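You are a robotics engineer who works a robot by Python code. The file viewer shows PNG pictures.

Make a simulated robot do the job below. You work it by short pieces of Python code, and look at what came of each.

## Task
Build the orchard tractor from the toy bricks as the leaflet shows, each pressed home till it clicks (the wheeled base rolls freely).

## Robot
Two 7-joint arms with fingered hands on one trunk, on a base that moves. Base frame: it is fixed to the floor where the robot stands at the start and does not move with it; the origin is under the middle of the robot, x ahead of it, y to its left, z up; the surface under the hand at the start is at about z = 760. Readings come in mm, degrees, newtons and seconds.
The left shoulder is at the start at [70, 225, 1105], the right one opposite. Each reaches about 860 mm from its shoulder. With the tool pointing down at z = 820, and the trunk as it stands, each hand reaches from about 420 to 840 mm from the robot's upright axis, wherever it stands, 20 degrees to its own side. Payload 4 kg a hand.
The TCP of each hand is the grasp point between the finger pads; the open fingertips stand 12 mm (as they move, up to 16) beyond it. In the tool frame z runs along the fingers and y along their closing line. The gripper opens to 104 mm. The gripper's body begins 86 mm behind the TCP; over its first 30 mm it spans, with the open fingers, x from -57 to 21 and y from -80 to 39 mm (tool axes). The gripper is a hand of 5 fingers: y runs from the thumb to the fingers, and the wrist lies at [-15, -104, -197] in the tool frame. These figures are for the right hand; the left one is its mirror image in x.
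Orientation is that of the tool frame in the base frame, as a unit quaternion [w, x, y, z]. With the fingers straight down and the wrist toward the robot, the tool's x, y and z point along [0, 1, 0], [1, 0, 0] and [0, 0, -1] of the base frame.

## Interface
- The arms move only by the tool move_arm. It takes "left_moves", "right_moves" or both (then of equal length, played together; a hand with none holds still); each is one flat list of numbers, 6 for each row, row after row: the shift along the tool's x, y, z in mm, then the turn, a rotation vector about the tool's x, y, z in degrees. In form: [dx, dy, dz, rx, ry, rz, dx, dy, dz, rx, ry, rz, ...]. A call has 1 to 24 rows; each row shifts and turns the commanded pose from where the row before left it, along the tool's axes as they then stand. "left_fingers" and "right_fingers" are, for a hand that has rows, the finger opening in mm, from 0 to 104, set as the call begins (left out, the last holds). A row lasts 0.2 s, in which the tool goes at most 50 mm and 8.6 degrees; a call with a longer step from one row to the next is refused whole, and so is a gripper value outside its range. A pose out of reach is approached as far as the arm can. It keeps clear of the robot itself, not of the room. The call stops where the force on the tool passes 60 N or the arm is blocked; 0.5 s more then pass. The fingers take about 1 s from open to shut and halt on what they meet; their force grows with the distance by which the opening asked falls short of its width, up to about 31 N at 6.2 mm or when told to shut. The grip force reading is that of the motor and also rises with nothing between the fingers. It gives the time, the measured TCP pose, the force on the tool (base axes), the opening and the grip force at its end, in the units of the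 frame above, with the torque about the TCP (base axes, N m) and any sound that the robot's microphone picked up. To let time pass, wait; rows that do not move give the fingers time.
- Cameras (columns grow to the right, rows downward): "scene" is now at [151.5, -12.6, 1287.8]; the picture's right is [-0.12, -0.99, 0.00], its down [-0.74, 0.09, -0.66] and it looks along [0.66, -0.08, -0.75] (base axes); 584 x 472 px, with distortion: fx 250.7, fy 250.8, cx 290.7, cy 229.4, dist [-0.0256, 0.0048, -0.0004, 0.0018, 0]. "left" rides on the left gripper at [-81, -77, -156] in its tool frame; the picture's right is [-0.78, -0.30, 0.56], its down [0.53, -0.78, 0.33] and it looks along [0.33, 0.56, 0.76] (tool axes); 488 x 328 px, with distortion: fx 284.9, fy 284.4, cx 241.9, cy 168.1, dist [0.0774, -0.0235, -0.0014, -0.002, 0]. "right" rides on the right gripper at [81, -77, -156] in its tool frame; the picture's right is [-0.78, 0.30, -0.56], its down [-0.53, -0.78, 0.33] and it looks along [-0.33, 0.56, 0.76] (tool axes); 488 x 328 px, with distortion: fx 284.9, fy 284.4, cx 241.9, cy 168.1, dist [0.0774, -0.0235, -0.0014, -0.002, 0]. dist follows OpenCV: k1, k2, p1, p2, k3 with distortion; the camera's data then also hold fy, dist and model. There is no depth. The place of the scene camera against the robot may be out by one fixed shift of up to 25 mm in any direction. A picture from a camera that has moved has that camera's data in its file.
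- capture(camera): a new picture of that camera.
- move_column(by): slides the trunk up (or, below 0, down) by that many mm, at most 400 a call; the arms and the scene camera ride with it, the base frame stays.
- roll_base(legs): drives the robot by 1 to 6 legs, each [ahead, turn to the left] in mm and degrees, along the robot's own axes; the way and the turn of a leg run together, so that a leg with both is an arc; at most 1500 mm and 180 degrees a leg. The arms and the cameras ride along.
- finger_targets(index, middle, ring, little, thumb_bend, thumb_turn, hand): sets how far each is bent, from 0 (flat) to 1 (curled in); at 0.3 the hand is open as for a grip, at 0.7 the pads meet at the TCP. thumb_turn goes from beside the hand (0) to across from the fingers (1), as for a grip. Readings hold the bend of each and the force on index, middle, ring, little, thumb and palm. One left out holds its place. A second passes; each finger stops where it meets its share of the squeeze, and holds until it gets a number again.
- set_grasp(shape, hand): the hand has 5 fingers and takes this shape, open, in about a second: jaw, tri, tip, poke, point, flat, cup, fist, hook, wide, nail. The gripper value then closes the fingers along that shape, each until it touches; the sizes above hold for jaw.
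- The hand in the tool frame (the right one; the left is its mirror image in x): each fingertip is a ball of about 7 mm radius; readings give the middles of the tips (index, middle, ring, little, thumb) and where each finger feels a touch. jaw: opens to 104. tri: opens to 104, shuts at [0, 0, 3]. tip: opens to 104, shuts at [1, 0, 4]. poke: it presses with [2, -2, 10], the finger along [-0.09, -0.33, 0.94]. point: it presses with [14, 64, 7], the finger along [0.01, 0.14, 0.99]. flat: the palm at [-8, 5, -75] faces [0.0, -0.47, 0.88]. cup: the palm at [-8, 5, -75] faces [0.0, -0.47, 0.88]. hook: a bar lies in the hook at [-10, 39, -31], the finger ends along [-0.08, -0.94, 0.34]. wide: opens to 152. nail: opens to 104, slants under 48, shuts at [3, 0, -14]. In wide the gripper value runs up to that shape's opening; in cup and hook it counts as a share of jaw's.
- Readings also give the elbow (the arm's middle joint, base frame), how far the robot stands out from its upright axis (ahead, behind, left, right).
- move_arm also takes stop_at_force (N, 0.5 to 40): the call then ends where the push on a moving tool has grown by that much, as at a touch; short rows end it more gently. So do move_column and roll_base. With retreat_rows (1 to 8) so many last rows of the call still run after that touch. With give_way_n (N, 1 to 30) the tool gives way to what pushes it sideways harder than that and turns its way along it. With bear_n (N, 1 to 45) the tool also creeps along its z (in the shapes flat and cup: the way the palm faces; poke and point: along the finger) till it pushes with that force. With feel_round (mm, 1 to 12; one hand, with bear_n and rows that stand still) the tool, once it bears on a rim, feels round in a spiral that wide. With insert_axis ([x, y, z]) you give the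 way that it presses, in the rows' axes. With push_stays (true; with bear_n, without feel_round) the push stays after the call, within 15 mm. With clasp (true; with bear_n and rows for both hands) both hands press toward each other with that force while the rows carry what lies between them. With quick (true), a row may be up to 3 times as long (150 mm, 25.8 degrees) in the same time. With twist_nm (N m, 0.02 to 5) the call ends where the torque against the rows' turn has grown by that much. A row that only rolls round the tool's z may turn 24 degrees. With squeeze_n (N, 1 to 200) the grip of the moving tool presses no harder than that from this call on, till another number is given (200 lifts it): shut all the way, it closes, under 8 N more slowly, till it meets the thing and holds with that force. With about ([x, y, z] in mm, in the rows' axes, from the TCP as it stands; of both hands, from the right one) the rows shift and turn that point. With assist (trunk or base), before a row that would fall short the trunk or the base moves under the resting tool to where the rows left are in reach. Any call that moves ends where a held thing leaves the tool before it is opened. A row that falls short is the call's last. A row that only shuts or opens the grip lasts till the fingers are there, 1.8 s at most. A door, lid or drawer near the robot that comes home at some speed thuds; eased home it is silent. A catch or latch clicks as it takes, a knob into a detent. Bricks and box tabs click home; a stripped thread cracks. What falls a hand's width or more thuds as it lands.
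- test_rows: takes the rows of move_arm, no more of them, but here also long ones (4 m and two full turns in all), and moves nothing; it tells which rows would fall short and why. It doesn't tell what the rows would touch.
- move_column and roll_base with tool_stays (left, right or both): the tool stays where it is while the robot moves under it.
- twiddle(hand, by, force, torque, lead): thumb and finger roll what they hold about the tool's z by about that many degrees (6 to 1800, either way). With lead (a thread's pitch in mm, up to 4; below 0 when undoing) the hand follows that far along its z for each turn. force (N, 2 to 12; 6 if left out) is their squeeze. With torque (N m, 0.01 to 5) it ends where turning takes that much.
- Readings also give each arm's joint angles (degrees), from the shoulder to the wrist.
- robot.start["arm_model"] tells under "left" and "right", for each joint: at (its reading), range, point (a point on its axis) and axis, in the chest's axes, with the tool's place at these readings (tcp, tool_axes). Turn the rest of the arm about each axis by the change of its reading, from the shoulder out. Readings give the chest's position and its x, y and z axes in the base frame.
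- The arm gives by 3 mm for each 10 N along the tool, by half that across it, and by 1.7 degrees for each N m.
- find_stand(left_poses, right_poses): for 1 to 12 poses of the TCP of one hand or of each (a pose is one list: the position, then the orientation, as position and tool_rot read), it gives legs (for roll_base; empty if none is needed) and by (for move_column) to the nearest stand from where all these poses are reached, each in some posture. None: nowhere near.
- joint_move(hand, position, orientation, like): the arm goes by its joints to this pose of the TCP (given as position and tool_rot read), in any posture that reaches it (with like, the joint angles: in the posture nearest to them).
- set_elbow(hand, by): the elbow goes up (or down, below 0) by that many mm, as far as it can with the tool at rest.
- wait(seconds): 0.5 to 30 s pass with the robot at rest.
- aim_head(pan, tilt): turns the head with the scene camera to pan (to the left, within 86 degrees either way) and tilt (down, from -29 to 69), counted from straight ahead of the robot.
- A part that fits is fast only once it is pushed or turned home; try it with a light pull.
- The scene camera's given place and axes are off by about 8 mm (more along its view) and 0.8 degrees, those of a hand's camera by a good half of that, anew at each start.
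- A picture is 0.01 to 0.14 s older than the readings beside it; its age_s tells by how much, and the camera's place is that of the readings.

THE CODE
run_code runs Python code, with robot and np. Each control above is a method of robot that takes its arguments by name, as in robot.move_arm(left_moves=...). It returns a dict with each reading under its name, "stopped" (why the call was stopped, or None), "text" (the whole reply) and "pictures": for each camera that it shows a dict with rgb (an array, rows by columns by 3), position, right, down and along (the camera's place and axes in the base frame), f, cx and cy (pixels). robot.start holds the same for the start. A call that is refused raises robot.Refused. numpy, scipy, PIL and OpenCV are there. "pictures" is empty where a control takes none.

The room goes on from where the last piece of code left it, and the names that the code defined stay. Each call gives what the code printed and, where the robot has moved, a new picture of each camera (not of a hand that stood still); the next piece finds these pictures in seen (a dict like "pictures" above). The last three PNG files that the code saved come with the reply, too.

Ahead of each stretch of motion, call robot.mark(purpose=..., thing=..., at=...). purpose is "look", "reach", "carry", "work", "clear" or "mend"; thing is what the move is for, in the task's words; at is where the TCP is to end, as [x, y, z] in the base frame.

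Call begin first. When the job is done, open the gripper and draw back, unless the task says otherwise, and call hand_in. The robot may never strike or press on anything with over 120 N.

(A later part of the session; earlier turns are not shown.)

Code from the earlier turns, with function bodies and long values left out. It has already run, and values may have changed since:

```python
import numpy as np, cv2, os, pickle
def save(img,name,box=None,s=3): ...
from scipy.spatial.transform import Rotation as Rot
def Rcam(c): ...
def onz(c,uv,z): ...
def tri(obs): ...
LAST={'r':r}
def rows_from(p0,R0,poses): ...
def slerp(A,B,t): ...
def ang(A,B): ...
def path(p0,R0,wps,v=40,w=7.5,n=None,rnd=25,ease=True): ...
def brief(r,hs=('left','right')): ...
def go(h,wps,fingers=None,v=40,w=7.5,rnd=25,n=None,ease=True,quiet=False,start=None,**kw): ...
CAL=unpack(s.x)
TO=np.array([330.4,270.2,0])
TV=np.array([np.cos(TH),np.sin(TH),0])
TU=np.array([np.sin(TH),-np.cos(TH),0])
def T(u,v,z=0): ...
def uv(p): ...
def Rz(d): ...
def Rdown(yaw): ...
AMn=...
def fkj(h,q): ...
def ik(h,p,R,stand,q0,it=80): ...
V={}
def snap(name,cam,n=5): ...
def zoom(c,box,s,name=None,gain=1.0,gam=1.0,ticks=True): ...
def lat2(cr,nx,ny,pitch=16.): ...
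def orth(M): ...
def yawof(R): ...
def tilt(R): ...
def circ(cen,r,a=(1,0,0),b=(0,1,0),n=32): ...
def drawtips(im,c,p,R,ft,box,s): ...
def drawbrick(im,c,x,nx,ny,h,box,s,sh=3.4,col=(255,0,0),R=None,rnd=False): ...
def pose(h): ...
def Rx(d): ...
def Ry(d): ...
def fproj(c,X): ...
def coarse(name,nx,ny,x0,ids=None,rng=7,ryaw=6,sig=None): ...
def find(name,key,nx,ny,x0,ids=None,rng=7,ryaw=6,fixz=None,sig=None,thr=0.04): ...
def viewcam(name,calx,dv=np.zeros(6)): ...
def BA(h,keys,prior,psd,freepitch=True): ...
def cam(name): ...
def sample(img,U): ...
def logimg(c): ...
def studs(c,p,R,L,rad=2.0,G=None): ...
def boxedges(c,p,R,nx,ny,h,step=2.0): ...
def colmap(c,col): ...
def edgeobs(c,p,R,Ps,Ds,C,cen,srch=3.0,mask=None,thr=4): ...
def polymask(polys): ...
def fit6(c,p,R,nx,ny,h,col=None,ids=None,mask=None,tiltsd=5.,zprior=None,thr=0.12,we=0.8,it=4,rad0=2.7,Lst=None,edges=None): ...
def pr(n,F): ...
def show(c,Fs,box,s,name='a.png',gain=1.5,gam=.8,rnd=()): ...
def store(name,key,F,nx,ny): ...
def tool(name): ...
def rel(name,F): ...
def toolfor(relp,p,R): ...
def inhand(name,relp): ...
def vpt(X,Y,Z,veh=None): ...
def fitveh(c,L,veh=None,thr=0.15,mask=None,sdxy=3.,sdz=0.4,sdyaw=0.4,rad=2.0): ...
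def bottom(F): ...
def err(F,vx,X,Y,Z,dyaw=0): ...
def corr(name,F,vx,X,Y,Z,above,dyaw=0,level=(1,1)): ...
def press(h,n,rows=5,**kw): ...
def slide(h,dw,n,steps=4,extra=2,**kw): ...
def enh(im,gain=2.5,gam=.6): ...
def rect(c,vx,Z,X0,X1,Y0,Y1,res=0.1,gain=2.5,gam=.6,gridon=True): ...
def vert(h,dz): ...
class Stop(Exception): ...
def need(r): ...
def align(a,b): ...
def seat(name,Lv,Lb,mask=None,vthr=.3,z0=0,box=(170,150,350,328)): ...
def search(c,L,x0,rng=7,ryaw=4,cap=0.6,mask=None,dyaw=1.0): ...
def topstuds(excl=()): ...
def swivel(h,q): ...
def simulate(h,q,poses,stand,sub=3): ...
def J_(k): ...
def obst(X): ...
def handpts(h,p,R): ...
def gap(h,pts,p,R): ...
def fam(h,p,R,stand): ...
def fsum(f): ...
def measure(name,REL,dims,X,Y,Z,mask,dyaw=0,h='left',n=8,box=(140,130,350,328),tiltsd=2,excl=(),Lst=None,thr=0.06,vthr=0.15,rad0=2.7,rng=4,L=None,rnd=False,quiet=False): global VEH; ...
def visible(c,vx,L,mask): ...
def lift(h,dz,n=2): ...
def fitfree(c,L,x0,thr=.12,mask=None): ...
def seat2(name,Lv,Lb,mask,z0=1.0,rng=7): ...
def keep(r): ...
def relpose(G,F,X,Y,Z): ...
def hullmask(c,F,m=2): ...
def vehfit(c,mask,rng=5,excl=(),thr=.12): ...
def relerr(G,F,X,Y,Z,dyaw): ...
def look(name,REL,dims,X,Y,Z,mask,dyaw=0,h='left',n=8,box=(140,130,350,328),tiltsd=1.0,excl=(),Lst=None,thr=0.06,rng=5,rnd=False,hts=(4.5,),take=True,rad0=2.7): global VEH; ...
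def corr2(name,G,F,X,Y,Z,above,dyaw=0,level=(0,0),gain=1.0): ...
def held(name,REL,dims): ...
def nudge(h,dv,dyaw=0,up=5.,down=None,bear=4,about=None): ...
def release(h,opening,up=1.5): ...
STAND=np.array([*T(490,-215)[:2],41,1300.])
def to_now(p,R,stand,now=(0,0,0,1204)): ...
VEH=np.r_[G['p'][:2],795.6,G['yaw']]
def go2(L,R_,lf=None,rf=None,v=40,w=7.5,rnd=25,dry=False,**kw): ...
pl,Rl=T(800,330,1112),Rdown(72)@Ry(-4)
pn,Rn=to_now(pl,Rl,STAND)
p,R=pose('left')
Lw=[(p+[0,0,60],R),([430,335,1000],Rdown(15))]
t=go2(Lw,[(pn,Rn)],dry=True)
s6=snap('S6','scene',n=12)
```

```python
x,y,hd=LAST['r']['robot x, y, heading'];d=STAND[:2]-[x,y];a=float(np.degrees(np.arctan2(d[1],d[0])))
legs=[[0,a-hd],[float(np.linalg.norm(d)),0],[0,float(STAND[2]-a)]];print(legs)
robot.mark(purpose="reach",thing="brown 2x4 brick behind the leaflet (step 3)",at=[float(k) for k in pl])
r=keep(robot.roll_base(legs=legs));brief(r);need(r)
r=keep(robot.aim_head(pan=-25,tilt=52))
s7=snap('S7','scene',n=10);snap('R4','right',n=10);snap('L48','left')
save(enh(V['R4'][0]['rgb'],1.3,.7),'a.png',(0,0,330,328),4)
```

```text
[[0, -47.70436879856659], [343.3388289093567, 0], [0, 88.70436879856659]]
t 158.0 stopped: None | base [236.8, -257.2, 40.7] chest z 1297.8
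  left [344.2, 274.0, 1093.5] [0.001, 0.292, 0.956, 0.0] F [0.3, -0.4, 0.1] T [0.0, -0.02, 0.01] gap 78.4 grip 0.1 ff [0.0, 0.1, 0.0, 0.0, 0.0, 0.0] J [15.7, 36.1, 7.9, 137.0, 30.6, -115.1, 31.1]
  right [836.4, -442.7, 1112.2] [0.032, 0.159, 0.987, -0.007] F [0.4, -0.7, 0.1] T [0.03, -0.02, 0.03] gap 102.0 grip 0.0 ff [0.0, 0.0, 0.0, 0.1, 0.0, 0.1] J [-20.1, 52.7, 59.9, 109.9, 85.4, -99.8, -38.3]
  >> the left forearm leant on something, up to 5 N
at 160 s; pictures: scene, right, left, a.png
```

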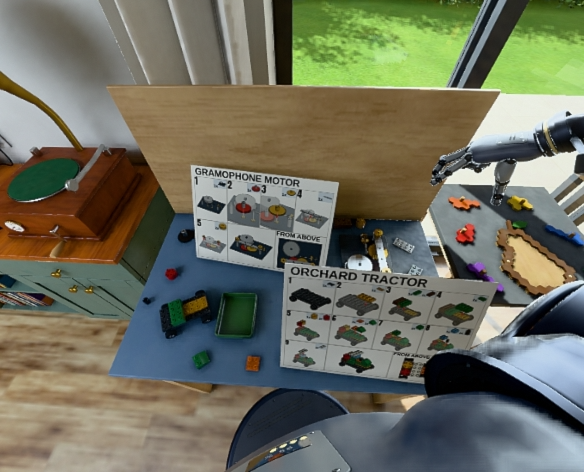

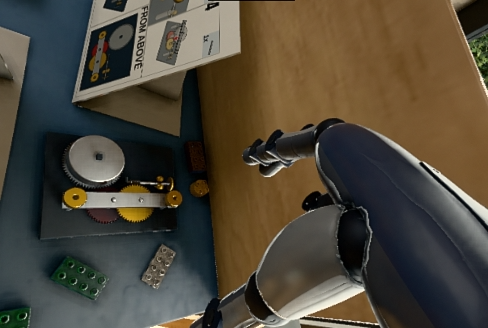

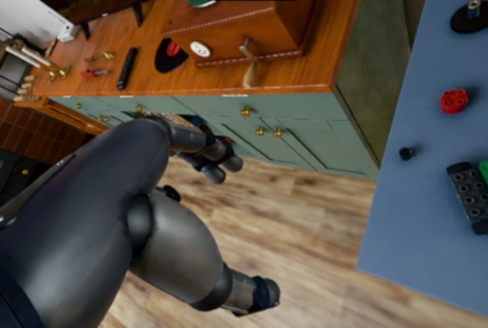

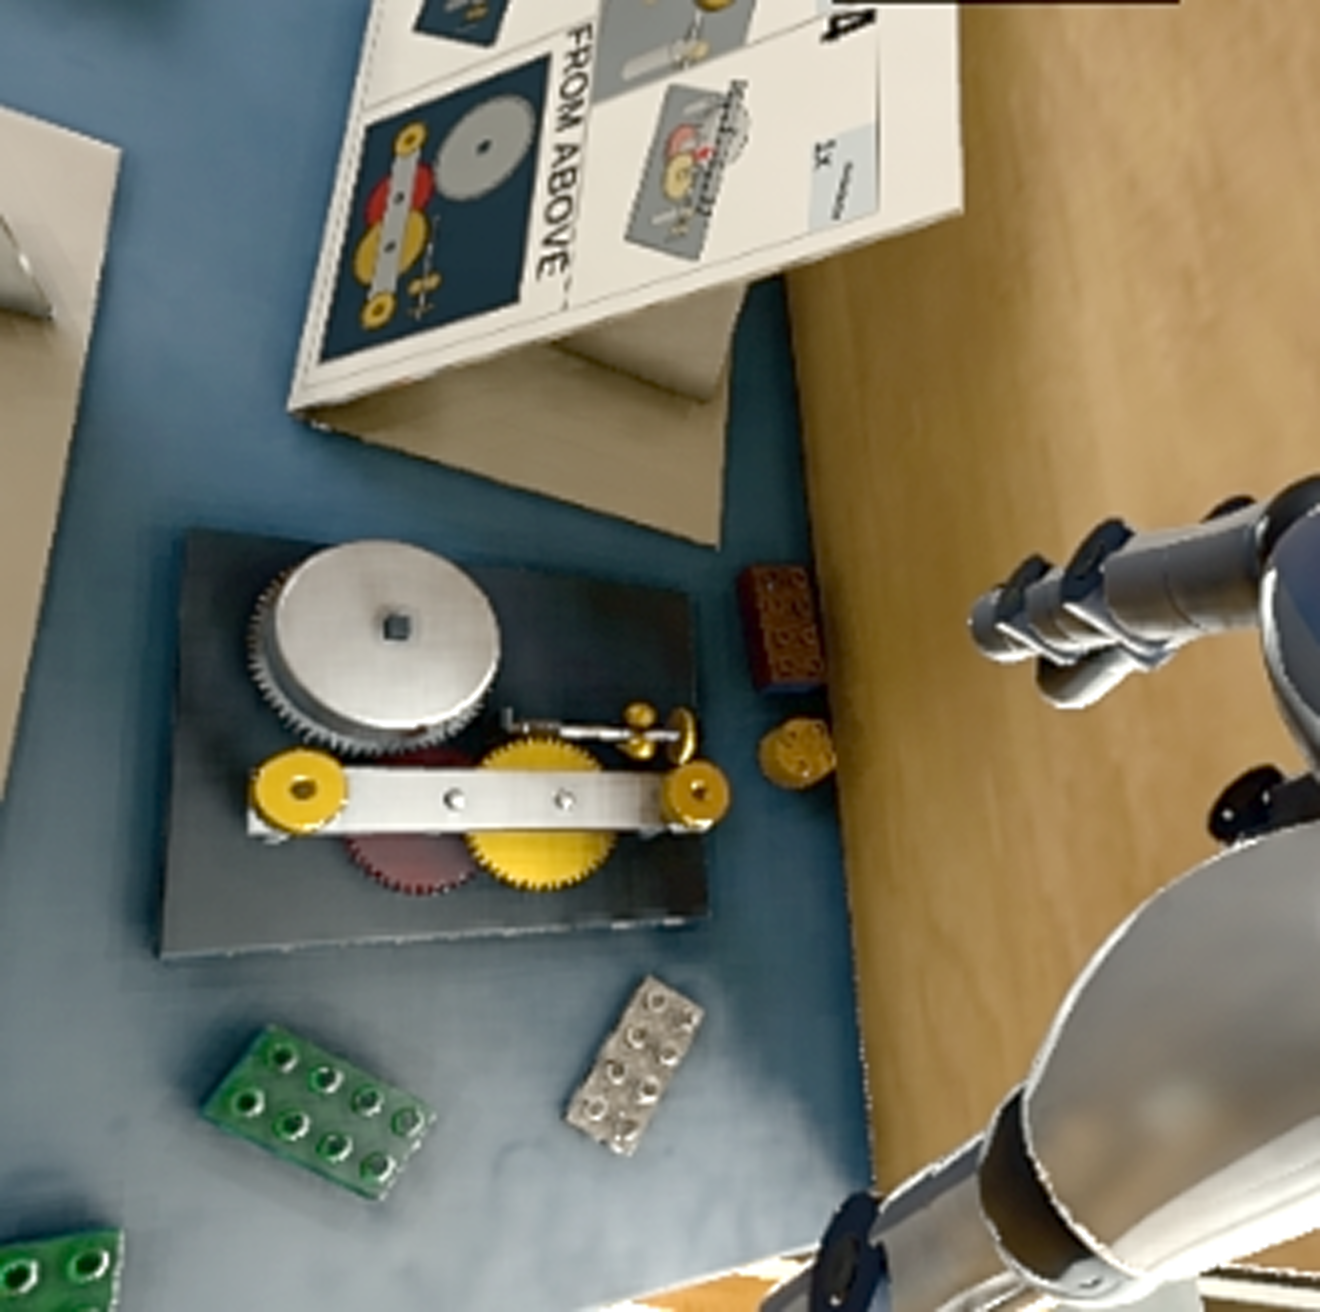

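```python
def fix(c,name,cal=None):
    cal=CAL if cal is None else cal
    d=dict(c); M=orth(Rcam(c)); x=cal[name]
    sh=Rz(c.get('hd',0))@cal['shift'] if name=='scene' else 0
    d['position']=np.array(c['position'],float)+M.T@x[:3]+sh
    M2=Rot.from_rotvec(np.radians(x[3:])).as_matrix().T@M
    d['right'],d['down'],d['along']=M2; return d
def scam(name):
    c=dict(V[name][0]);c['hd']=V[name][2]['robot x, y, heading'][2];return fix(c,'scene')
s7=scam('S7');r4=cam('R4')
zoom(s7,(320,200,450,290),9,'a.png',gain=1.5,gam=.7)
zoom(r4,(25,95,225,305),6,'b.png',gain=1.5,gam=.7)
zoom(s7,(100,240,510,400),3,'c.png',gain=1.2,gam=.8)
print('table FL',uv(onz(s7,[(110,373)],760)[0]),'slope',uv(onz(s7,[(202,359)],770)[0]),'orange',uv(onz(s7,[(254,363)],766)[0]))
print('leaf BL',onz(s7,[(280,366)],764),'TL',onz(s7,[(285,263)],1025),'TR',onz(s7,[(499,283)],1025))
```

```text
table FL [ -6.79   9.82 760.  ] slope [224.47  53.73 770.  ] orange [358.42  52.05 766.  ]
leaf BL [[ 472.45 -133.17  764.  ]] TL [[ 620.46 -110.45 1025.  ]] TR [[ 685.98 -524.6  1025.  ]]
at 160 s; pictures: a.png, b.png, c.png
```

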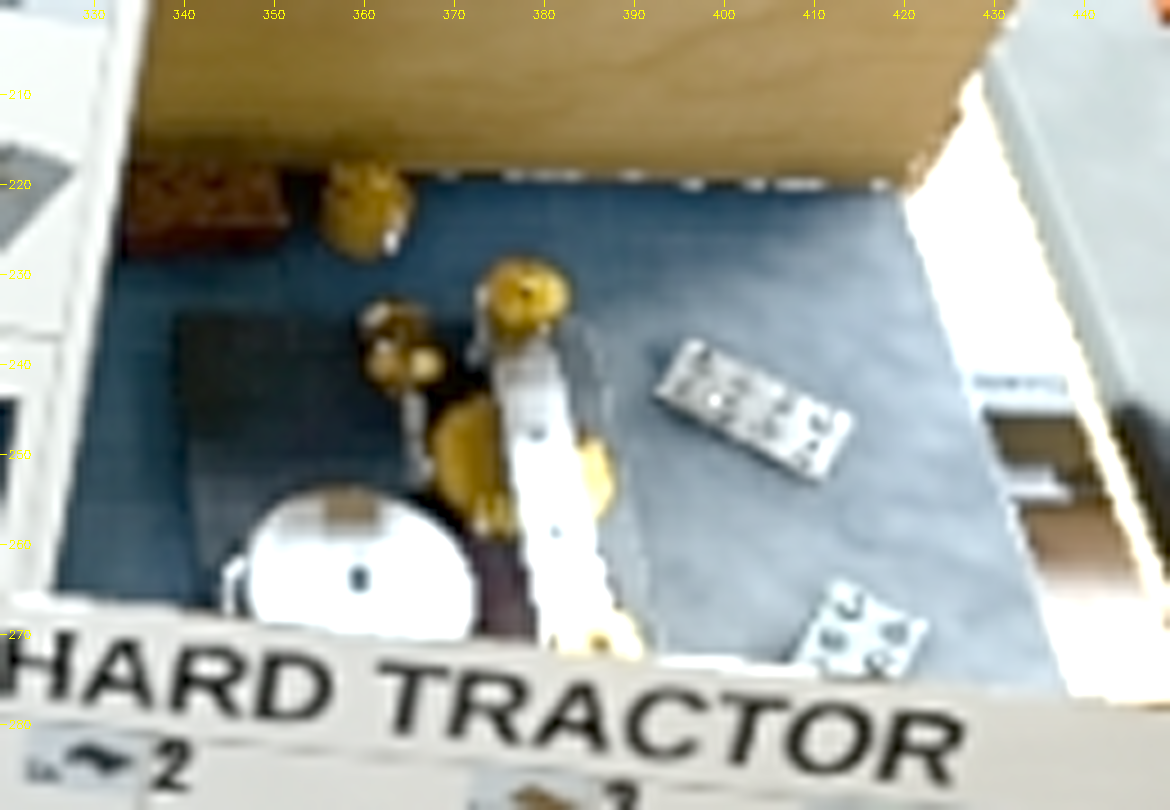

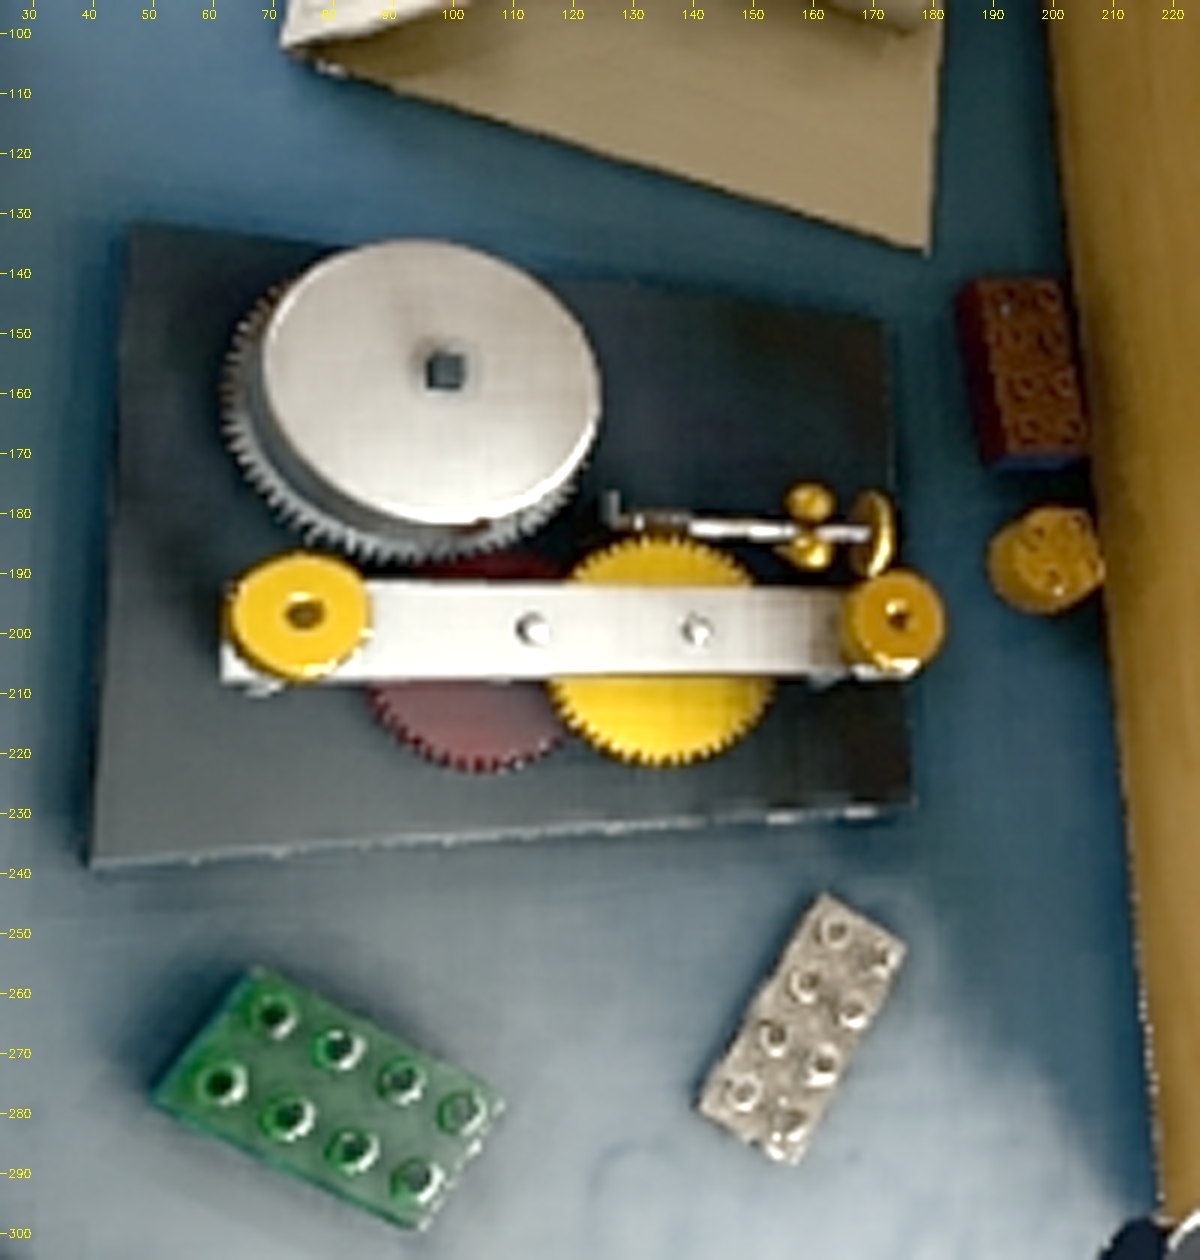

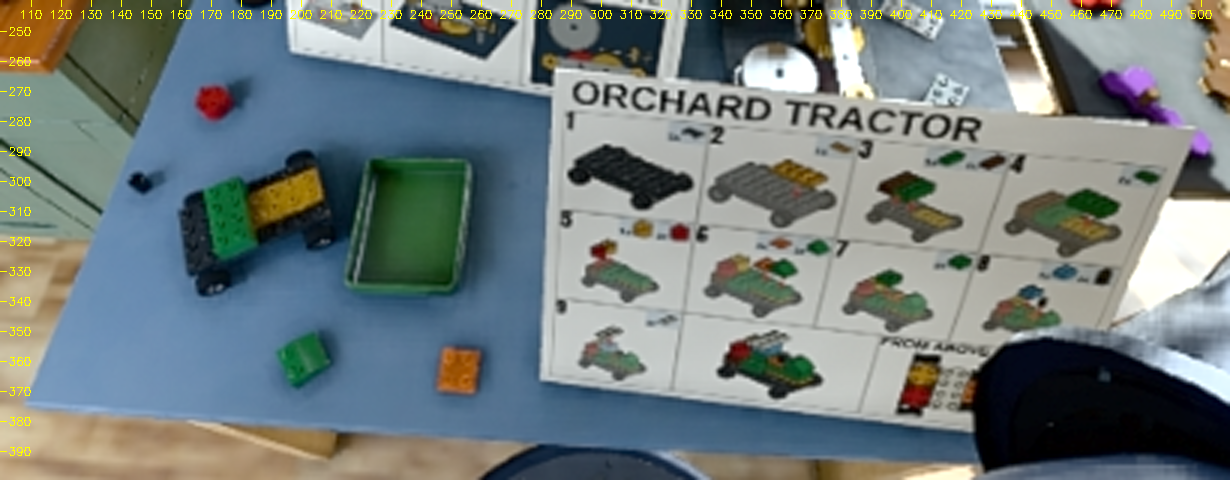

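```python
G=vehfit(cam('L48'),polymask([[(0,0),(1,1),(0,1)]]),rng=8);pr('veh L48',G);print(VEH)
print('red',onz(cam('L48'),[(453,99)],778),onz(cam('L47'),[(368,135)],778),'black',onz(cam('L48'),[(406,153)],772),onz(cam('L47'),[(371,192)],772))
def seedfit(c,px,ids,nx,ny,h,z,tiltsd=.1):
    X=onz(c,px,z);L=lat2(ids,nx,ny);a=X[:,:2]-X[:,:2].mean(0);b=L[:,:2]-L[:,:2].mean(0)
    yw=np.degrees(np.arctan2((b[:,0]*a[:,1]-b[:,1]*a[:,0]).sum(),(a*b).sum()));p=X.mean(0)-Rz(yw)@L.mean(0)
    return fit6(c,p,Rz(yw),nx,ny,h,tiltsd=tiltsd,zprior=(z,1.5),thr=.04,rad0=2.2)
GF=seedfit(r4,[(61,275),(70,264),(93.5,291),(101,279.5)],[(0,0),(0,1),(3,0),(3,1)],4,2,19.2,783);pr('green far',GF);print(uv(GF['p']))
WF=seedfit(r4,[(148,276.5),(156,281),(163.5,249.5),(171,254.5)],[(0,1),(0,0),(3,1),(3,0)],4,2,6.4,770);pr('white',WF);print(uv(WF['p']))
print('brown top corners',[uv(k).round(1) for k in onz(r4,[(187,141),(200.5,141),(205.5,170),(192.5,170.5)],778.5)],'bottom',[uv(k).round(1) for k in onz(r4,[(183.5,142),(188.5,172.5)],759.5)])
print('yellow top',uv(onz(r4,[(200.7,186.7)],780)[0]),'bottom edge',[uv(k).round(1) for k in onz(r4,[(189.3,188.5),(197,196.5)],759.5)])
print('board',[uv(k).round(1) for k in onz(r4,[(199,100),(202,135),(210,215),(218,295)],759.5)])
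print('motor plate',[uv(k).round(1) for k in onz(r4,[(46,132),(172,147.5),(176.5,228.5),(39.5,238)],764)])
print('gram foot',[uv(k).round(1) for k in onz(r4,[(71.5,102),(179.5,137)],761)],'top right',uv(onz(r4,[(240.3,52.5)],1024)[0]))
print('orchard foot',[uv(k).round(1) for k in onz(r4,[(30,37.5),(0,200)],761)])
for nm,a,b in [('nut far',(174,197.5),(378,232.3)),('nut near',(75,196.8),(386,271.3)),('drum pin',(98.5,156.3),(359.5,263.8)),('pin',(140.5,199.7),(379.2,247.5)),('gov disc',(170.5,183),(363.5,236)),('ball',(159.5,186.3),(366.5,239.7)),('white stud',(163.5,249.5),(397.6,239.5)),('green stud',(101,279.5),(414,267))]:
    X,e=tri([(r4,a),(s7,b)]);print(nm,uv(X),e)
```

```text
veh L48 p [526.01 153.59 793.98] yaw -50.20 tilt [0.01 0.02] studs 5 edge 0 rms 0.10 sd [1.13 0.41 3.78 0.4  0.4  0.37]
[525.66 154.31 795.6  -50.06]
red [[624.46 263.61 778.  ]] [[625.46 264.29 778.  ]] black [[528.01 286.05 772.  ]] [[529.33 286.97 772.  ]]
green far p [ 819.75 -462.44  784.29] yaw -21.74 tilt [-0.01  0.  ] studs 8 edge 0 rms 0.17 sd [0.38 0.15 1.92 0.1  0.1  0.33]
[823.18 314.01 784.29]
white p [ 933.8  -435.48  769.77] yaw 68.02 tilt [-0.  0.] studs 7 edge 0 rms 0.20 sd [0.64 0.24 1.47 0.1  0.1  0.58]
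[822.27 431.2  769.77]
brown top corners [array([589. , 494.9, 778.5]), array([584.2, 527.1, 778.5]), array([648.7, 532.3, 778.5]), array([652.1, 501.7, 778.5])] bottom [array([583.4, 497.3, 759.5]), array([650.5, 503. , 759.5])]
yellow top [685.56 516.19 780.  ] bottom edge [array([684.5, 501.9, 759.5]), array([700.8, 518. , 759.5])]
board [array([470.8, 546.5, 759.5]), array([559.4, 544.7, 759.5]), array([739.4, 544.8, 759.5]), array([891. , 546. , 759.5])]
motor plate [array([604. , 264.6, 764. ]), array([601.5, 468.1, 764. ]), array([763.1, 466.6, 764. ]), array([763.2, 265.3, 764. ])]
gram foot [array([542.4, 296.5, 761. ]), array([574.1, 488.1, 761. ])] top right [ 567.12  446.94 1024.  ]
orchard foot [array([441., 239., 761.]), array([709.5, 221.1, 761. ])]
nut far [717.89 437.68 822.87] [array([ 0.7, -0.3]), array([0.1, 0.4])]
nut near [718.06 295.96 823.5 ] [array([ 1.3, -0.7]), array([0.3, 0.5])]
drum pin [649.61 328.2  804.88] [array([ 1.4, -0.6]), array([0.3, 0.6])]
pin [718.06 388.25 807.64] [array([ 1.2, -0.6]), array([0.3, 0.6])]
gov disc [681.54 451.21 783.24] [array([ 0.2, -0.1]), array([0. , 0.1])]
ball [688.69 430.33 787.65] [array([ 1.5, -0.7]), array([0.3, 0.8])]
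white stud [796.23 437.21 781.63] [array([ 2.8, -1.7]), array([0.7, 1.4])]
green stud [828.81 341.49 774.04] [array([ 1.4, -1. ]), array([0.4, 0.5])]
at 160 s; pictures: none, as the robot has not moved
```

```python
def dirT(du,dv): d=du*TU+dv*TV; return d/np.linalg.norm(d)
LEAF=[(T(429,42,763),dirT(1,-0.067)),(T(127,357,763),dirT(415,-61))];BOARDV=545
def cyl(X,u,v,r,ztop):
    d=np.linalg.norm((X-T(u,v))[:,:2],axis=1)-r;dz=X[:,2]-ztop
    return np.where((d>0)|(dz>0),np.hypot(np.maximum(d,0),np.maximum(dz,0)),np.maximum(d,dz))
def motor(X):
    X=np.atleast_2d(X);return np.min([cyl(X,718,438,14,824),cyl(X,718,296,14,824),cyl(X,650,328,42,805),cyl(X,682,448,13,798),cyl(X,683,430,14,800)]+[cyl(X,718,v,22,808) for v in(320,350,380,410)],0)
def handpts(h,p,R,gapw=70):
    m=1 if h=='right' else -1;g=gapw/2+7
    Pn=np.array([(81,-77,-156,30),(45,-85,-165,15),(8.5,g,3.5,8),(-8.5,g,3.5,8),(0,-g-2,2,9),(10,g+9,-20,9),(-10,g+9,-20,9),(12,g*.5+27,-42,10),(-10,g*.5+27,-42,10),(0,-g-9,-20,12),(3,-g*.4-35,-50,16),(3,-45,-80,22),
      (-27,20,-24,9),(-44,20,-36,8),(-40,0,-50,9),(-48,30,-70,10),(12,32,-68,11),(-35,0,-95,23),(0,0,-95,23),(-35,-40,-115,23),(-3,-40,-115,25),(-15,-70,-155,38),(-15,-104,-197,48)],float)
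    return p+(Pn[:,:3]*[m,1,1])@R.T,Pn[:,3]
def gap(h,pts,p,R,gapw=70):
    arm=np.vstack([np.linspace(pts[1],pts[3],12),np.linspace(pts[3],pts[5],16)]);H,rad=handpts(h,p,R,gapw)
    return round((obst(arm)-55).min()),round((obst(H)-rad).min()),round((motor(H)-rad).min())
def standnow():
    r=LAST['r'];return (r['chest position'][0],r['chest position'][1],r['robot x, y, heading'][2],r['chest position'][2])
def trace(h,wps,q=None,start=None,stand=None,every=2,gapw=70,**k):
    q=np.array(LAST['r'][h+'_joint angles']) if q is None else q;stand=standnow() if stand is None else stand
    if start is None:
        p,R,_,_=fkj(h,q);B=Rz(stand[2]);start=(B@p+[stand[0],stand[1],stand[3]],B@R)
    ps=path(*start,wps,**k);o=simulate(h,q,ps,stand);gs=[gap(h,pts,p,R,gapw) for (qq,e,pts,_),(p,R) in zip(o,ps)]
    for i,((qq,e,pts,_),(p,R)) in enumerate(zip(o,ps)):
        if every and (i%every==0 or i==len(o)-1): print(i,uv(p).round(),'q',qq.round().astype(int),'e %.0f'%e,'sw %d'%-swivel(h,qq),'elbow',uv(pts[3]).round(),gs[i])
    print('min gaps (arm, hand, motor)',np.min(gs,0),'max err %.1f'%max(k[1] for k in o));return o[-1][0]
def raise_elbow(h,q,dz,stand=None):
    stand=standnow() if stand is None else stand;p,R,pts,J=fkj(h,q);z0=pts[3][2];rg=AMn[h][3];B=Rz(stand[2]);P_=B@p+[stand[0],stand[1],stand[3]]
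    for k in range(200):
        nv=np.linalg.svd(fkj(h,q)[3])[2][-1]
        if (fkj(h,q+nv)[2][3][2]-fkj(h,q)[2][3][2])*dz<0:nv=-nv
        q2=q+nv*2
        if (q2<rg[:,0]).any() or (q2>rg[:,1]).any():break
        q=ik(h,P_,B@R,stand,q2,it=4)[0]
        if abs(fkj(h,q)[2][3][2]-z0)>=abs(dz):break
    return q
yb=102.86+5.4
Rb=Rdown(yb)@Ry(-27);print('tool z',uv(TO+Rb[:,2]))
pb=T(618.5,511,773)-Rb@[0,0,3.5]
print(fsum(fam('right',pb,Rb,standnow())))
for dz in(0,120,200):
    q=np.array(LAST['r']['right_joint angles'])
    if dz:q=raise_elbow('right',q,dz)
    print('raise',dz,q.round());q=trace('right',[(T(690,440,960),Rb),(pb-Rb[:,2]*60,Rb),(pb,Rb)],q=q,every=3)
```

```text
tool z [-0.04  0.45 -0.89]
q4 50 hand 7 | -113:47 -77:27 -42:-33 -5:-47 30:-43 63:-5 90:42 111:47 111:47
raise 0 [ -20.   53.   60.  110.   85. -100.  -38.]
0 [ 799.  342. 1101.] q [-19  52  57 110  85 -97 -42] e 0 sw 43 elbow [ 925.   37. 1116.] (106, 143, 271)
3 [ 742.  393. 1027.] q [-14  50  38 105  81 -82 -64] e 0 sw 48 elbow [ 907.   50. 1098.] (63, 109, 194)
6 [686. 442. 951.] q [ -3  47  18  93  79 -72 -89] e 0 sw 49 elbow [ 874.   81. 1078.] (14, 67, 117)
9 [636. 473. 858.] q [  8  39   6  77  73 -64 -97] e 0 sw 43 elbow [ 818.  105. 1047.] (-33, 43, 43)
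12 [619. 509. 776.] q [  21   32    1   50   74  -58 -115] e 0 sw 35 elbow [ 757.  146. 1043.] (-40, 7, 20)
min gaps (arm, hand, motor) [-46   7  20] max err 0.3
raise 120 [-65.  62.  79. 110. 103. -73. -40.]
0 [ 799.  342. 1101.] q [-65  63  76 110 103 -69 -44] e 0 sw 76 elbow [ 983.   -3. 1238.] (203, 143, 271)
3 [ 742.  393. 1027.] q [-63  74  55 105 107 -49 -67] e 0 sw 89 elbow [ 974.   51. 1252.] (160, 109, 194)
6 [686. 442. 951.] q [ -66   95   33   93  142  -26 -111] e 0 sw 115 elbow [ 930.  149. 1300.] (114, 67, 117)
9 [636. 473. 858.] q [ -66  116   17   94  164   -7 -118] e 66 sw 136 elbow [ 852.  224. 1342.] (112, 43, 43)
12 [619. 509. 776.] q [-66 126   6  75  85  20 -35] e 252 sw 153 elbow [ 758.  264. 1377.] (43, 7, 20)
min gaps (arm, hand, motor) [43  7 20] max err 251.6
raise 200 [-65.  62.  79. 110. 103. -73. -40.]
0 [ 799.  342. 1101.] q [-65  63  76 110 103 -69 -44] e 0 sw 76 elbow [ 983.   -3. 1238.] (203, 143, 271)
3 [ 742.  393. 1027.] q [-63  74  55 105 107 -49 -67] e 0 sw 89 elbow [ 974.   51. 1252.] (160, 109, 194)
6 [686. 442. 951.] q [ -66   95   33   93  142  -26 -111] e 0 sw 115 elbow [ 930.  149. 1300.] (114, 67, 117)
9 [636. 473. 858.] q [ -66  116   17   94  164   -7 -118] e 66 sw 136 elbow [ 852.  224. 1342.] (112, 43, 43)
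12 [619. 509. 776.] q [-66 126   6  75  85  20 -35] e 252 sw 153 elbow [ 758.  264. 1377.] (43, 7, 20)
min gaps (arm, hand, motor) [43  7 20] max err 251.6
at 160 s; pictures: none, as the robot has not moved
```

```python
for f in fam('right',pb,Rb,standnow())[-7:]:print(f[0],f[1],f[2].round())
q0=np.array(LAST['r']['right_joint angles'])
for W,RW in [(T(660,420,1060),Rb),(T(640,430,1010),Rb),(T(660,420,1060),Rdown(90)@Ry(-15))]:
    print('== W',uv(W));q=trace('right',[(W,RW)],q=q0,every=0);print(q.round(),-swivel('right',q))
    for dz in(120,170,220):
        q1=raise_elbow('right',q,dz);print(' raise',dz,q1.round(),round(-swivel('right',q1)),end=' ')
        q2=trace('right',[(pb-Rb[:,2]*90,Rb),(pb,Rb)],q=q1,every=0);print('     end',q2.round(),round(-swivel('right',q2)))
```

```text
78 (20, 7, 20) [  29.   48.  -43.   50.  113.  -40. -116.]
84 (32, 7, 20) [  32.   49.  -51.   50.  120.  -38. -118.]
90 (42, 7, 20) [  36.   51.  -59.   50.  128.  -35. -121.]
96 (47, 7, 20) [  39.   52.  -67.   50.  135.  -33. -124.]
101 (47, 7, 20) [  42.   53.  -75.   50.  143.  -32. -127.]
106 (47, 7, 20) [  46.   53.  -82.   50.  151.  -31. -131.]
111 (47, 7, 20) [  49.   53.  -89.   50.  159.  -30. -135.]
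== W [ 660.  420. 1060.]
min gaps (arm, hand, motor) [ 69  60 225] max err 0.2
[ -2.  57.  21. 107.  84. -76. -71.] 53.62662409916621
 raise 120 [-30.  80.  27. 107. 103. -50. -73.] 85 min gaps (arm, hand, motor) [48  7 20] max err 233.5
     end [-66. 126.   7.  77.  84.  18. -34.] 152
 raise 170 [-65.  85.  57. 107. 110. -43. -76.] 94 min gaps (arm, hand, motor) [79  7 20] max err 167.0
     end [-66. 144. -15.  87.  99.  33. -25.] 180
 raise 220 [-65.  85.  57. 107. 110. -43. -76.] 94 min gaps (arm, hand, motor) [79  7 20] max err 167.0
     end [-66. 144. -15.  87.  99.  33. -25.] 180
== W [ 640.  430. 1010.]
min gaps (arm, hand, motor) [ 39  24 176] max err 0.2
[  0.  52.  14. 103.  79. -72. -74.] 52.18330323032888
 raise 120 [ -6.  78.  -2. 103.  99. -45. -74.] 86 min gaps (arm, hand, motor) [-14   7  20] max err 0.2
     end [  23.   41.  -21.   50.   93.  -48. -114.] 58
 raise 170 [  7.  86. -23. 103. 108. -36. -77.] 97 min gaps (arm, hand, motor) [-1  7 20] max err 0.1
     end [  25.   44.  -30.   50.  101.  -45. -114.] 67
 raise 220 [ 126.   87. -146.  103.  116.  -31.  -81.] 105 min gaps (arm, hand, motor) [47  7 20] max err 0.3
     end [  51.   53.  -94.   50.  164.  -29. -138.] 115
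== W [ 660.  420. 1060.]
min gaps (arm, hand, motor) [ 88  57 226] max err 0.3
[  1.  62.  15. 106.  80. -74. -45.] 58.88992364916359
 raise 120 [-23.  85.  19. 106.  98. -50. -45.] 89 min gaps (arm, hand, motor) [52  7 20] max err 221.5
     end [-66. 141. -13.  79. 101.  34. -31.] 177
 raise 170 [-65.  88.  58. 106. 101. -46. -46.] 94 min gaps (arm, hand, motor) [70  7 20] max err 181.9
     end [-66. 143. -14.  85. 100.  33. -27.] 179
 raise 220 [-65.  88.  58. 106. 101. -46. -46.] 94 min gaps (arm, hand, motor) [70  7 20] max err 181.9
     end [-66. 143. -14.  85. 100.  33. -27.] 179
at 160 s; pictures: none, as the robot has not moved
```

```python
import time
def fpath(p0,R0,wps,step=45,ws=9):
    out=[];p,R=np.array(p0),R0
    for q,Q in wps:
        n=max(1,int(np.ceil(max(np.linalg.norm(q-p)/step,ang(R,Q)/ws))))
        out+=[(p+(q-p)*t,slerp(R,Q,t)) for t in np.arange(1,n+1)/n];p,R=q,Q
    return out
def fkw(h,q,stand):
    p,R,pts,_=fkj(h,q);B=Rz(stand[2]);o=np.array([stand[0],stand[1],stand[3]]);return B@p+o,B@R,pts@B.T+o
def runplan(h,q,plan,stand,gapw=70):
    """plan: list of (p,R) or numbers (elbow raise); gives min arm gap, min hand gap, joint margin, err, q"""
    rg=AMn[h][3];ga=gh=jm=999;er=0;length=0
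    for it in plan:
        if np.isscalar(it):
            if abs(it)>5:q=raise_elbow(h,q,it,stand)
            continue
        p,R,_=fkw(h,q,stand);ps=fpath(p,R,[it]);length+=len(ps)
        for (qq,e,pts,_),(P_,Q) in zip(simulate(h,q,ps,stand,sub=1),ps):
            g=gap(h,pts,P_,Q,gapw);ga=min(ga,g[0]);er=max(er,e);jm=min(jm,np.min(np.minimum(qq-rg[:,0],rg[:,1]-qq)),abs(qq[1]-90)-10,qq[3]-25)
            if P_[2]>850:gh=min(gh,g[1],g[2])
            q=qq
    return ga,gh,jm,er,q,length
def optimize(f,x0,sd,secs=40,seed=0):
    rs=np.random.RandomState(seed);x=np.array(x0,float);b=f(x);t0=time.time();n=0
    while time.time()-t0<secs:
        y=x+rs.randn(len(x))*sd*rs.choice([1,.5,.2])*(rs.rand(len(x))<.6);v=f(y);n+=1
        if v>b:x,b=y,v
    print('tries',n,'best',b);return x
stn=standnow();pre=pb+[0,0,40]-TV*12
def planA(x): return [(T(*x[:3]),Rdown(x[3])@Ry(x[4])),x[5],(T(*x[6:9]),Rdown(x[9])@Ry(x[10])),(pre,Rb),(pb,Rb)]
def score(o): return min(o[0],45)+min(o[1],35)+2*min(o[2],6)-3*o[3]-0.4*o[5]
xA=optimize(lambda x:score(runplan('right',q0,planA(x),stn)),[680,430,990,70,-10,120,650,470,900,90,-20],np.array([25,20,25,12,8,30,20,15,25,10,6.]),50)
print(xA.round(),runplan('right',q0,planA(xA),stn))
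```

```text
tries 114 best 77.58028291127019
[654. 461. 997.  86. -10. 189. 624. 483. 884.  94. -25.] (47, 27, np.float64(5.477667591937532), np.float64(0.19168409086829505), array([  46.59,   53.14,  -83.78,   50.46,  152.45,  -30.34, -131.72]), 12)
at 160 s; pictures: none, as the robot has not moved
```

```python
import inspect
print(xA); print(planA(xA))
print(LAST.keys())
```

```text
[653.61 460.52 996.84  86.09  -9.53 189.5  623.79 482.9  883.76  94.18 -24.92]
[(array([ 924.84, -264.52,  996.84]), array([[-0.98,  0.07,  0.17],
       [ 0.07,  1.  , -0.01],
       [-0.17,  0.  , -0.99]])), np.float64(189.49688363145904), (array([ 940.02, -230.47,  883.76]), array([[-0.9 , -0.07,  0.42],
       [-0.07,  1.  ,  0.03],
       [-0.42,  0.  , -0.91]])), (array([ 953.03, -222.22,  816.12]), array([[-0.85, -0.31,  0.43],
       [-0.28,  0.95,  0.14],
       [-0.45,  0.  , -0.89]])), (array([ 964.73, -219.55,  776.12]), array([[-0.85, -0.31,  0.43],
       [-0.28,  0.95,  0.14],
       [-0.45,  0.  , -0.89]]))]
dict_keys(['r'])
at 160 s; pictures: none, as the robot has not moved
```

```python
c=snap('S8','scene',5);save(c,'a.png',s=2)
c=snap('R5','right',5);save(c,'b.png',s=2)
c=snap('L49','left',5);save(c,'c.png',s=2)
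brief(LAST['r'])
print(LEAF,BOARDV)
```

```text
t 159.6 stopped: None | base [236.8, -257.2, 40.6] chest z 1297.8
  left [344.5, 274.2, 1093.4] [0.0, 0.292, 0.956, 0.0] F [0.2, 0.1, 0.6] T [0.02, 0.0, 0.01] gap 78.4 grip 0.1 ff [0.1, 0.1, 0.0, 0.0, 0.0, 0.1] J [15.7, 36.2, 7.9, 137.0, 30.6, -115.1, 31.1]
  right [836.0, -442.9, 1112.3] [0.034, 0.16, 0.987, -0.006] F [0.5, -0.5, -0.5] T [0.01, 0.0, 0.02] gap 102.0 grip 0.0 ff [0.1, 0.0, 0.1, 0.0, 0.0, 0.0] J [-20.0, 52.7, 59.9, 109.9, 85.4, -99.7, -38.3]
[(array([ 466.83, -138.69,  763.  ]), array([ 0.16, -0.99,  0.  ])), (array([706.71, 225.84, 763.  ]), array([ 0.08, -1.  ,  0.  ]))] 545
at 160 s; pictures: a.png, b.png, c.png
```

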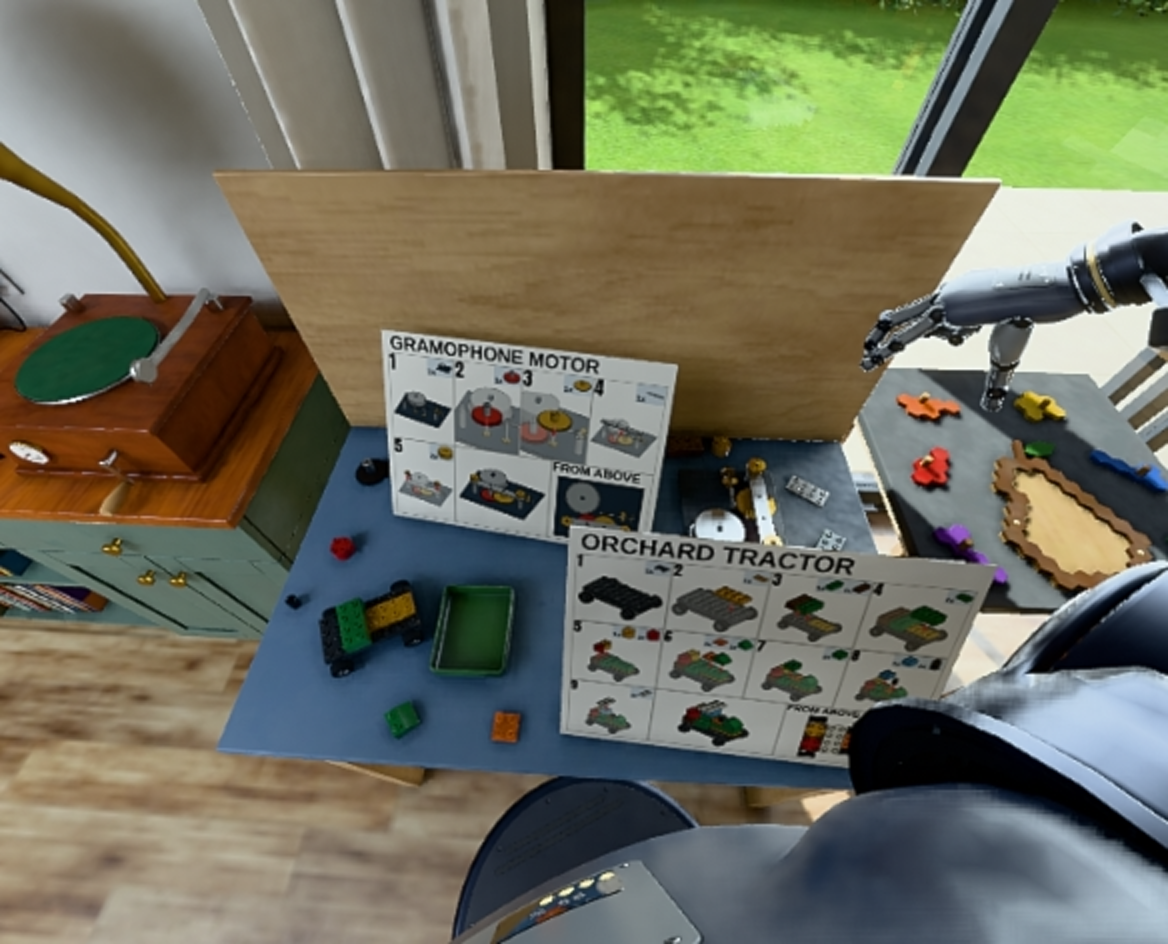

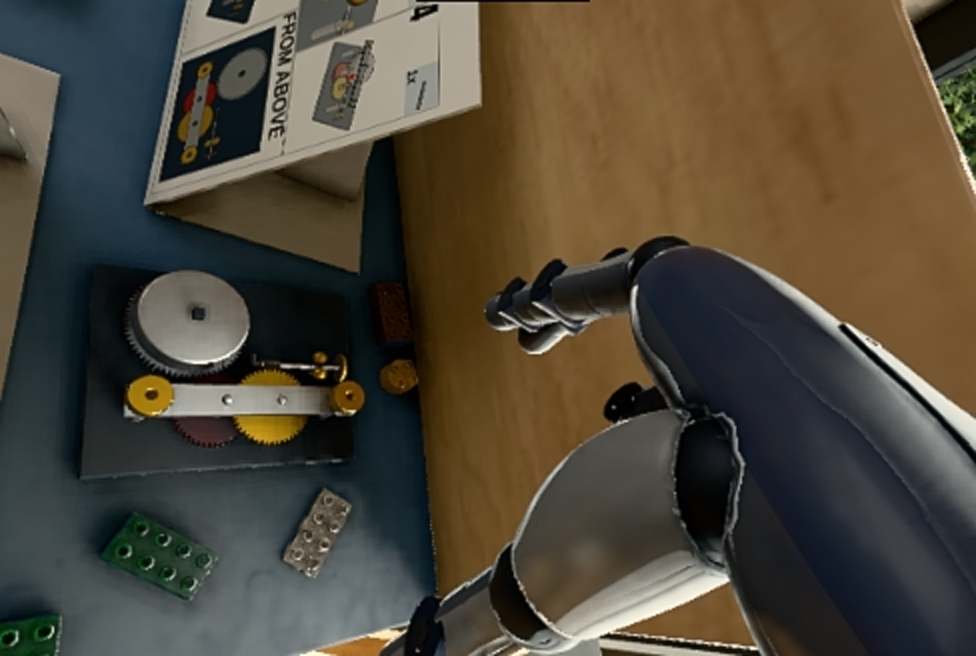

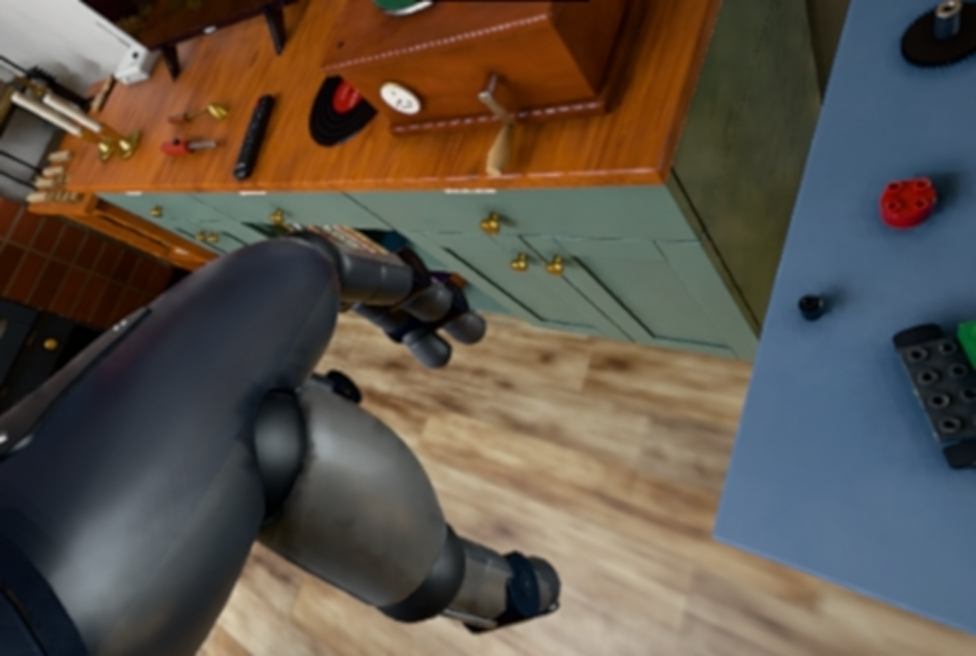

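```python
PA=planA(xA)
q1=trace('right',[PA[0]])
q2=raise_elbow('right',q1,189);print(q2.round(), fkw('right',q1,standnow())[2][3], fkw('right',q2,standnow())[2][3], LAST['r'].get('right_elbow'))
q3=trace('right',PA[2:],q=q2,every=1)
print(LAST['r']['text'])
```

```text
0 [ 795.  344. 1103.] q [-19  53  56 110  85 -97 -39] e 0 sw 44 elbow [ 926.   42. 1120.] (108, 139, 273)
2 [ 744.  386. 1065.] q [-13  57  38 106  82 -85 -41] e 0 sw 51 elbow [ 921.   69. 1128.] (90, 100, 230)
4 [ 692.  429. 1026.] q [  0  59  17  99  80 -76 -45] e 0 sw 56 elbow [ 905.  107. 1134.] (72, 61, 191)
6 [654. 461. 997.] q [ 13  56   2  92  76 -73 -49] e 0 sw 54 elbow [ 874.  138. 1122.] (47, 31, 162)
min gaps (arm, hand, motor) [ 47  31 162] max err 0.3
[ 110.   79. -132.   92.  118.  -34.  -55.] [ 659.88 -551.06 1121.61] [ 703.23 -577.61 1311.34] [574.8, -624.7, 1120.8]
0 [649. 464. 978.] q [ 107   78 -133   91  119  -29  -58] e 0 sw 111 elbow [ 904.  182. 1309.] (79, 26, 144)
1 [639. 472. 941.] q [  99   74 -132   90  122  -20  -66] e 0 sw 116 elbow [ 889.  197. 1301.] (84, 29, 110)
2 [629. 479. 904.] q [  89   71 -127   87  127  -12  -76] e 0 sw 120 elbow [ 874.  209. 1283.] (89, 28, 80)
3 [623. 487. 867.] q [  70   68 -109   80  137  -13  -96] e 0 sw 116 elbow [ 866.  211. 1245.] (84, 25, 59)
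4 [620. 494. 832.] q [  55   64  -93   70  146  -21 -116] e 0 sw 111 elbow [ 852.  210. 1204.] (67, 20, 41)
5 [619. 504. 795.] q [  48   57  -86   57  150  -28 -128] e 0 sw 109 elbow [ 827.  213. 1169.] (52, 12, 30)
6 [619. 509. 776.] q [  46   53  -83   50  152  -30 -131] e 0 sw 107 elbow [ 811.  214. 1152.] (47, 7, 20)
min gaps (arm, hand, motor) [47  7 20] max err 0.3
t: 159.6
left_position: [344.5, 274.2, 1093.4]
left_tool_rot: [0.0, 0.292, 0.956, 0.0]
left_wrist_force: [0.2, 0.1, 0.6]
left_torque: [0.02, 0.0, 0.01]
left_finger_gap: 78.4
left_gripper_force: 0.1
left_shape: tri
left_bend: [0.4, 0.4, 0.95, 0.96, 0.4, 0.99]
left_finger forces: [0.1, 0.1, 0.0, 0.0, 0.0, 0.1]
left_fingertips: [[-9.6, 46.5, 3.9], [8.9, 45.6, 3.7], [25.1, -7.6, -55.5], [35.8, -8.2, -62.1], [-0.1, -47.9, 2.6]]
left_joint angles: [15.7, 36.2, 7.9, 137.0, 30.6, -115.1, 31.1]
left_elbow: [82.4, 164.4, 1048.5]
right_position: [836.0, -442.9, 1112.3]
right_tool_rot: [0.034, 0.16, 0.987, -0.006]
right_wrist_force: [0.5, -0.5, -0.5]
right_torque: [0.01, 0.0, 0.02]
right_finger_gap: 102.0
right_gripper_force: 0.0
right_shape: tri
right_bend: [0.31, 0.3, 0.95, 0.96, 0.3, 0.97]
right_finger forces: [0.1, 0.0, 0.1, 0.0, 0.0, 0.0]
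right_fingertips: [[8.1, 57.7, 2.9], [-8.6, 59.3, 3.5], [-25.5, -6.4, -55.5], [-37.0, -8.5, -61.3], [0.0, -59.8, 1.6]]
right_joint angles: [-20.0, 52.7, 59.9, 109.9, 85.4, -99.7, -38.3]
right_elbow: [574.8, -624.7, 1120.8]
trunk travel left (down, up): [-792.0, 148.0]
robot x, y, heading: [236.8, -257.2, 40.6]
stands out: [499.0, 270.0, 498.0, 637.0]
chest position: [237.0, -257.5, 1297.8]
chest axes: [[0.7578, 0.6524, -0.0001], [-0.6524, 0.7578, 0.0001], [0.0001, 0.0, 1.0]]
head pan, tilt: [-25.1, 52.1]
at 160 s; pictures: none, as the robot has not moved
```

```python
robot.mark(purpose='reach',thing='brown 2x4 brick',at=[float(k) for k in pb])
r=need(go('right',[PA[0]],fingers=70))
print(r['right_elbow'],q1.round())
c=snap('R6','right',5);save(c,'b.png',s=2)
```

```text
t 161.4 stopped: None | base [236.8, -257.2, 40.6] chest z 1297.9
  right [926.4, -262.6, 997.3] [0.083, 0.033, 0.996, -0.005] F [0.7, -0.6, 0.3] T [0.0, 0.01, -0.02] gap 71.9 grip 0.1 ff [0.0, 0.0, 0.0, 0.0, 0.0, 0.0] J [13.1, 56.1, 1.7, 91.6, 76.4, -73.2, -48.6]
  >> right joints allow a turn about the tool's z of: [270.0, -140.0]
[659.7, -550.2, 1123.2] [ 13.  56.   2.  92.  76. -73. -49.]
at 161 s; pictures: scene, right, b.png
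```

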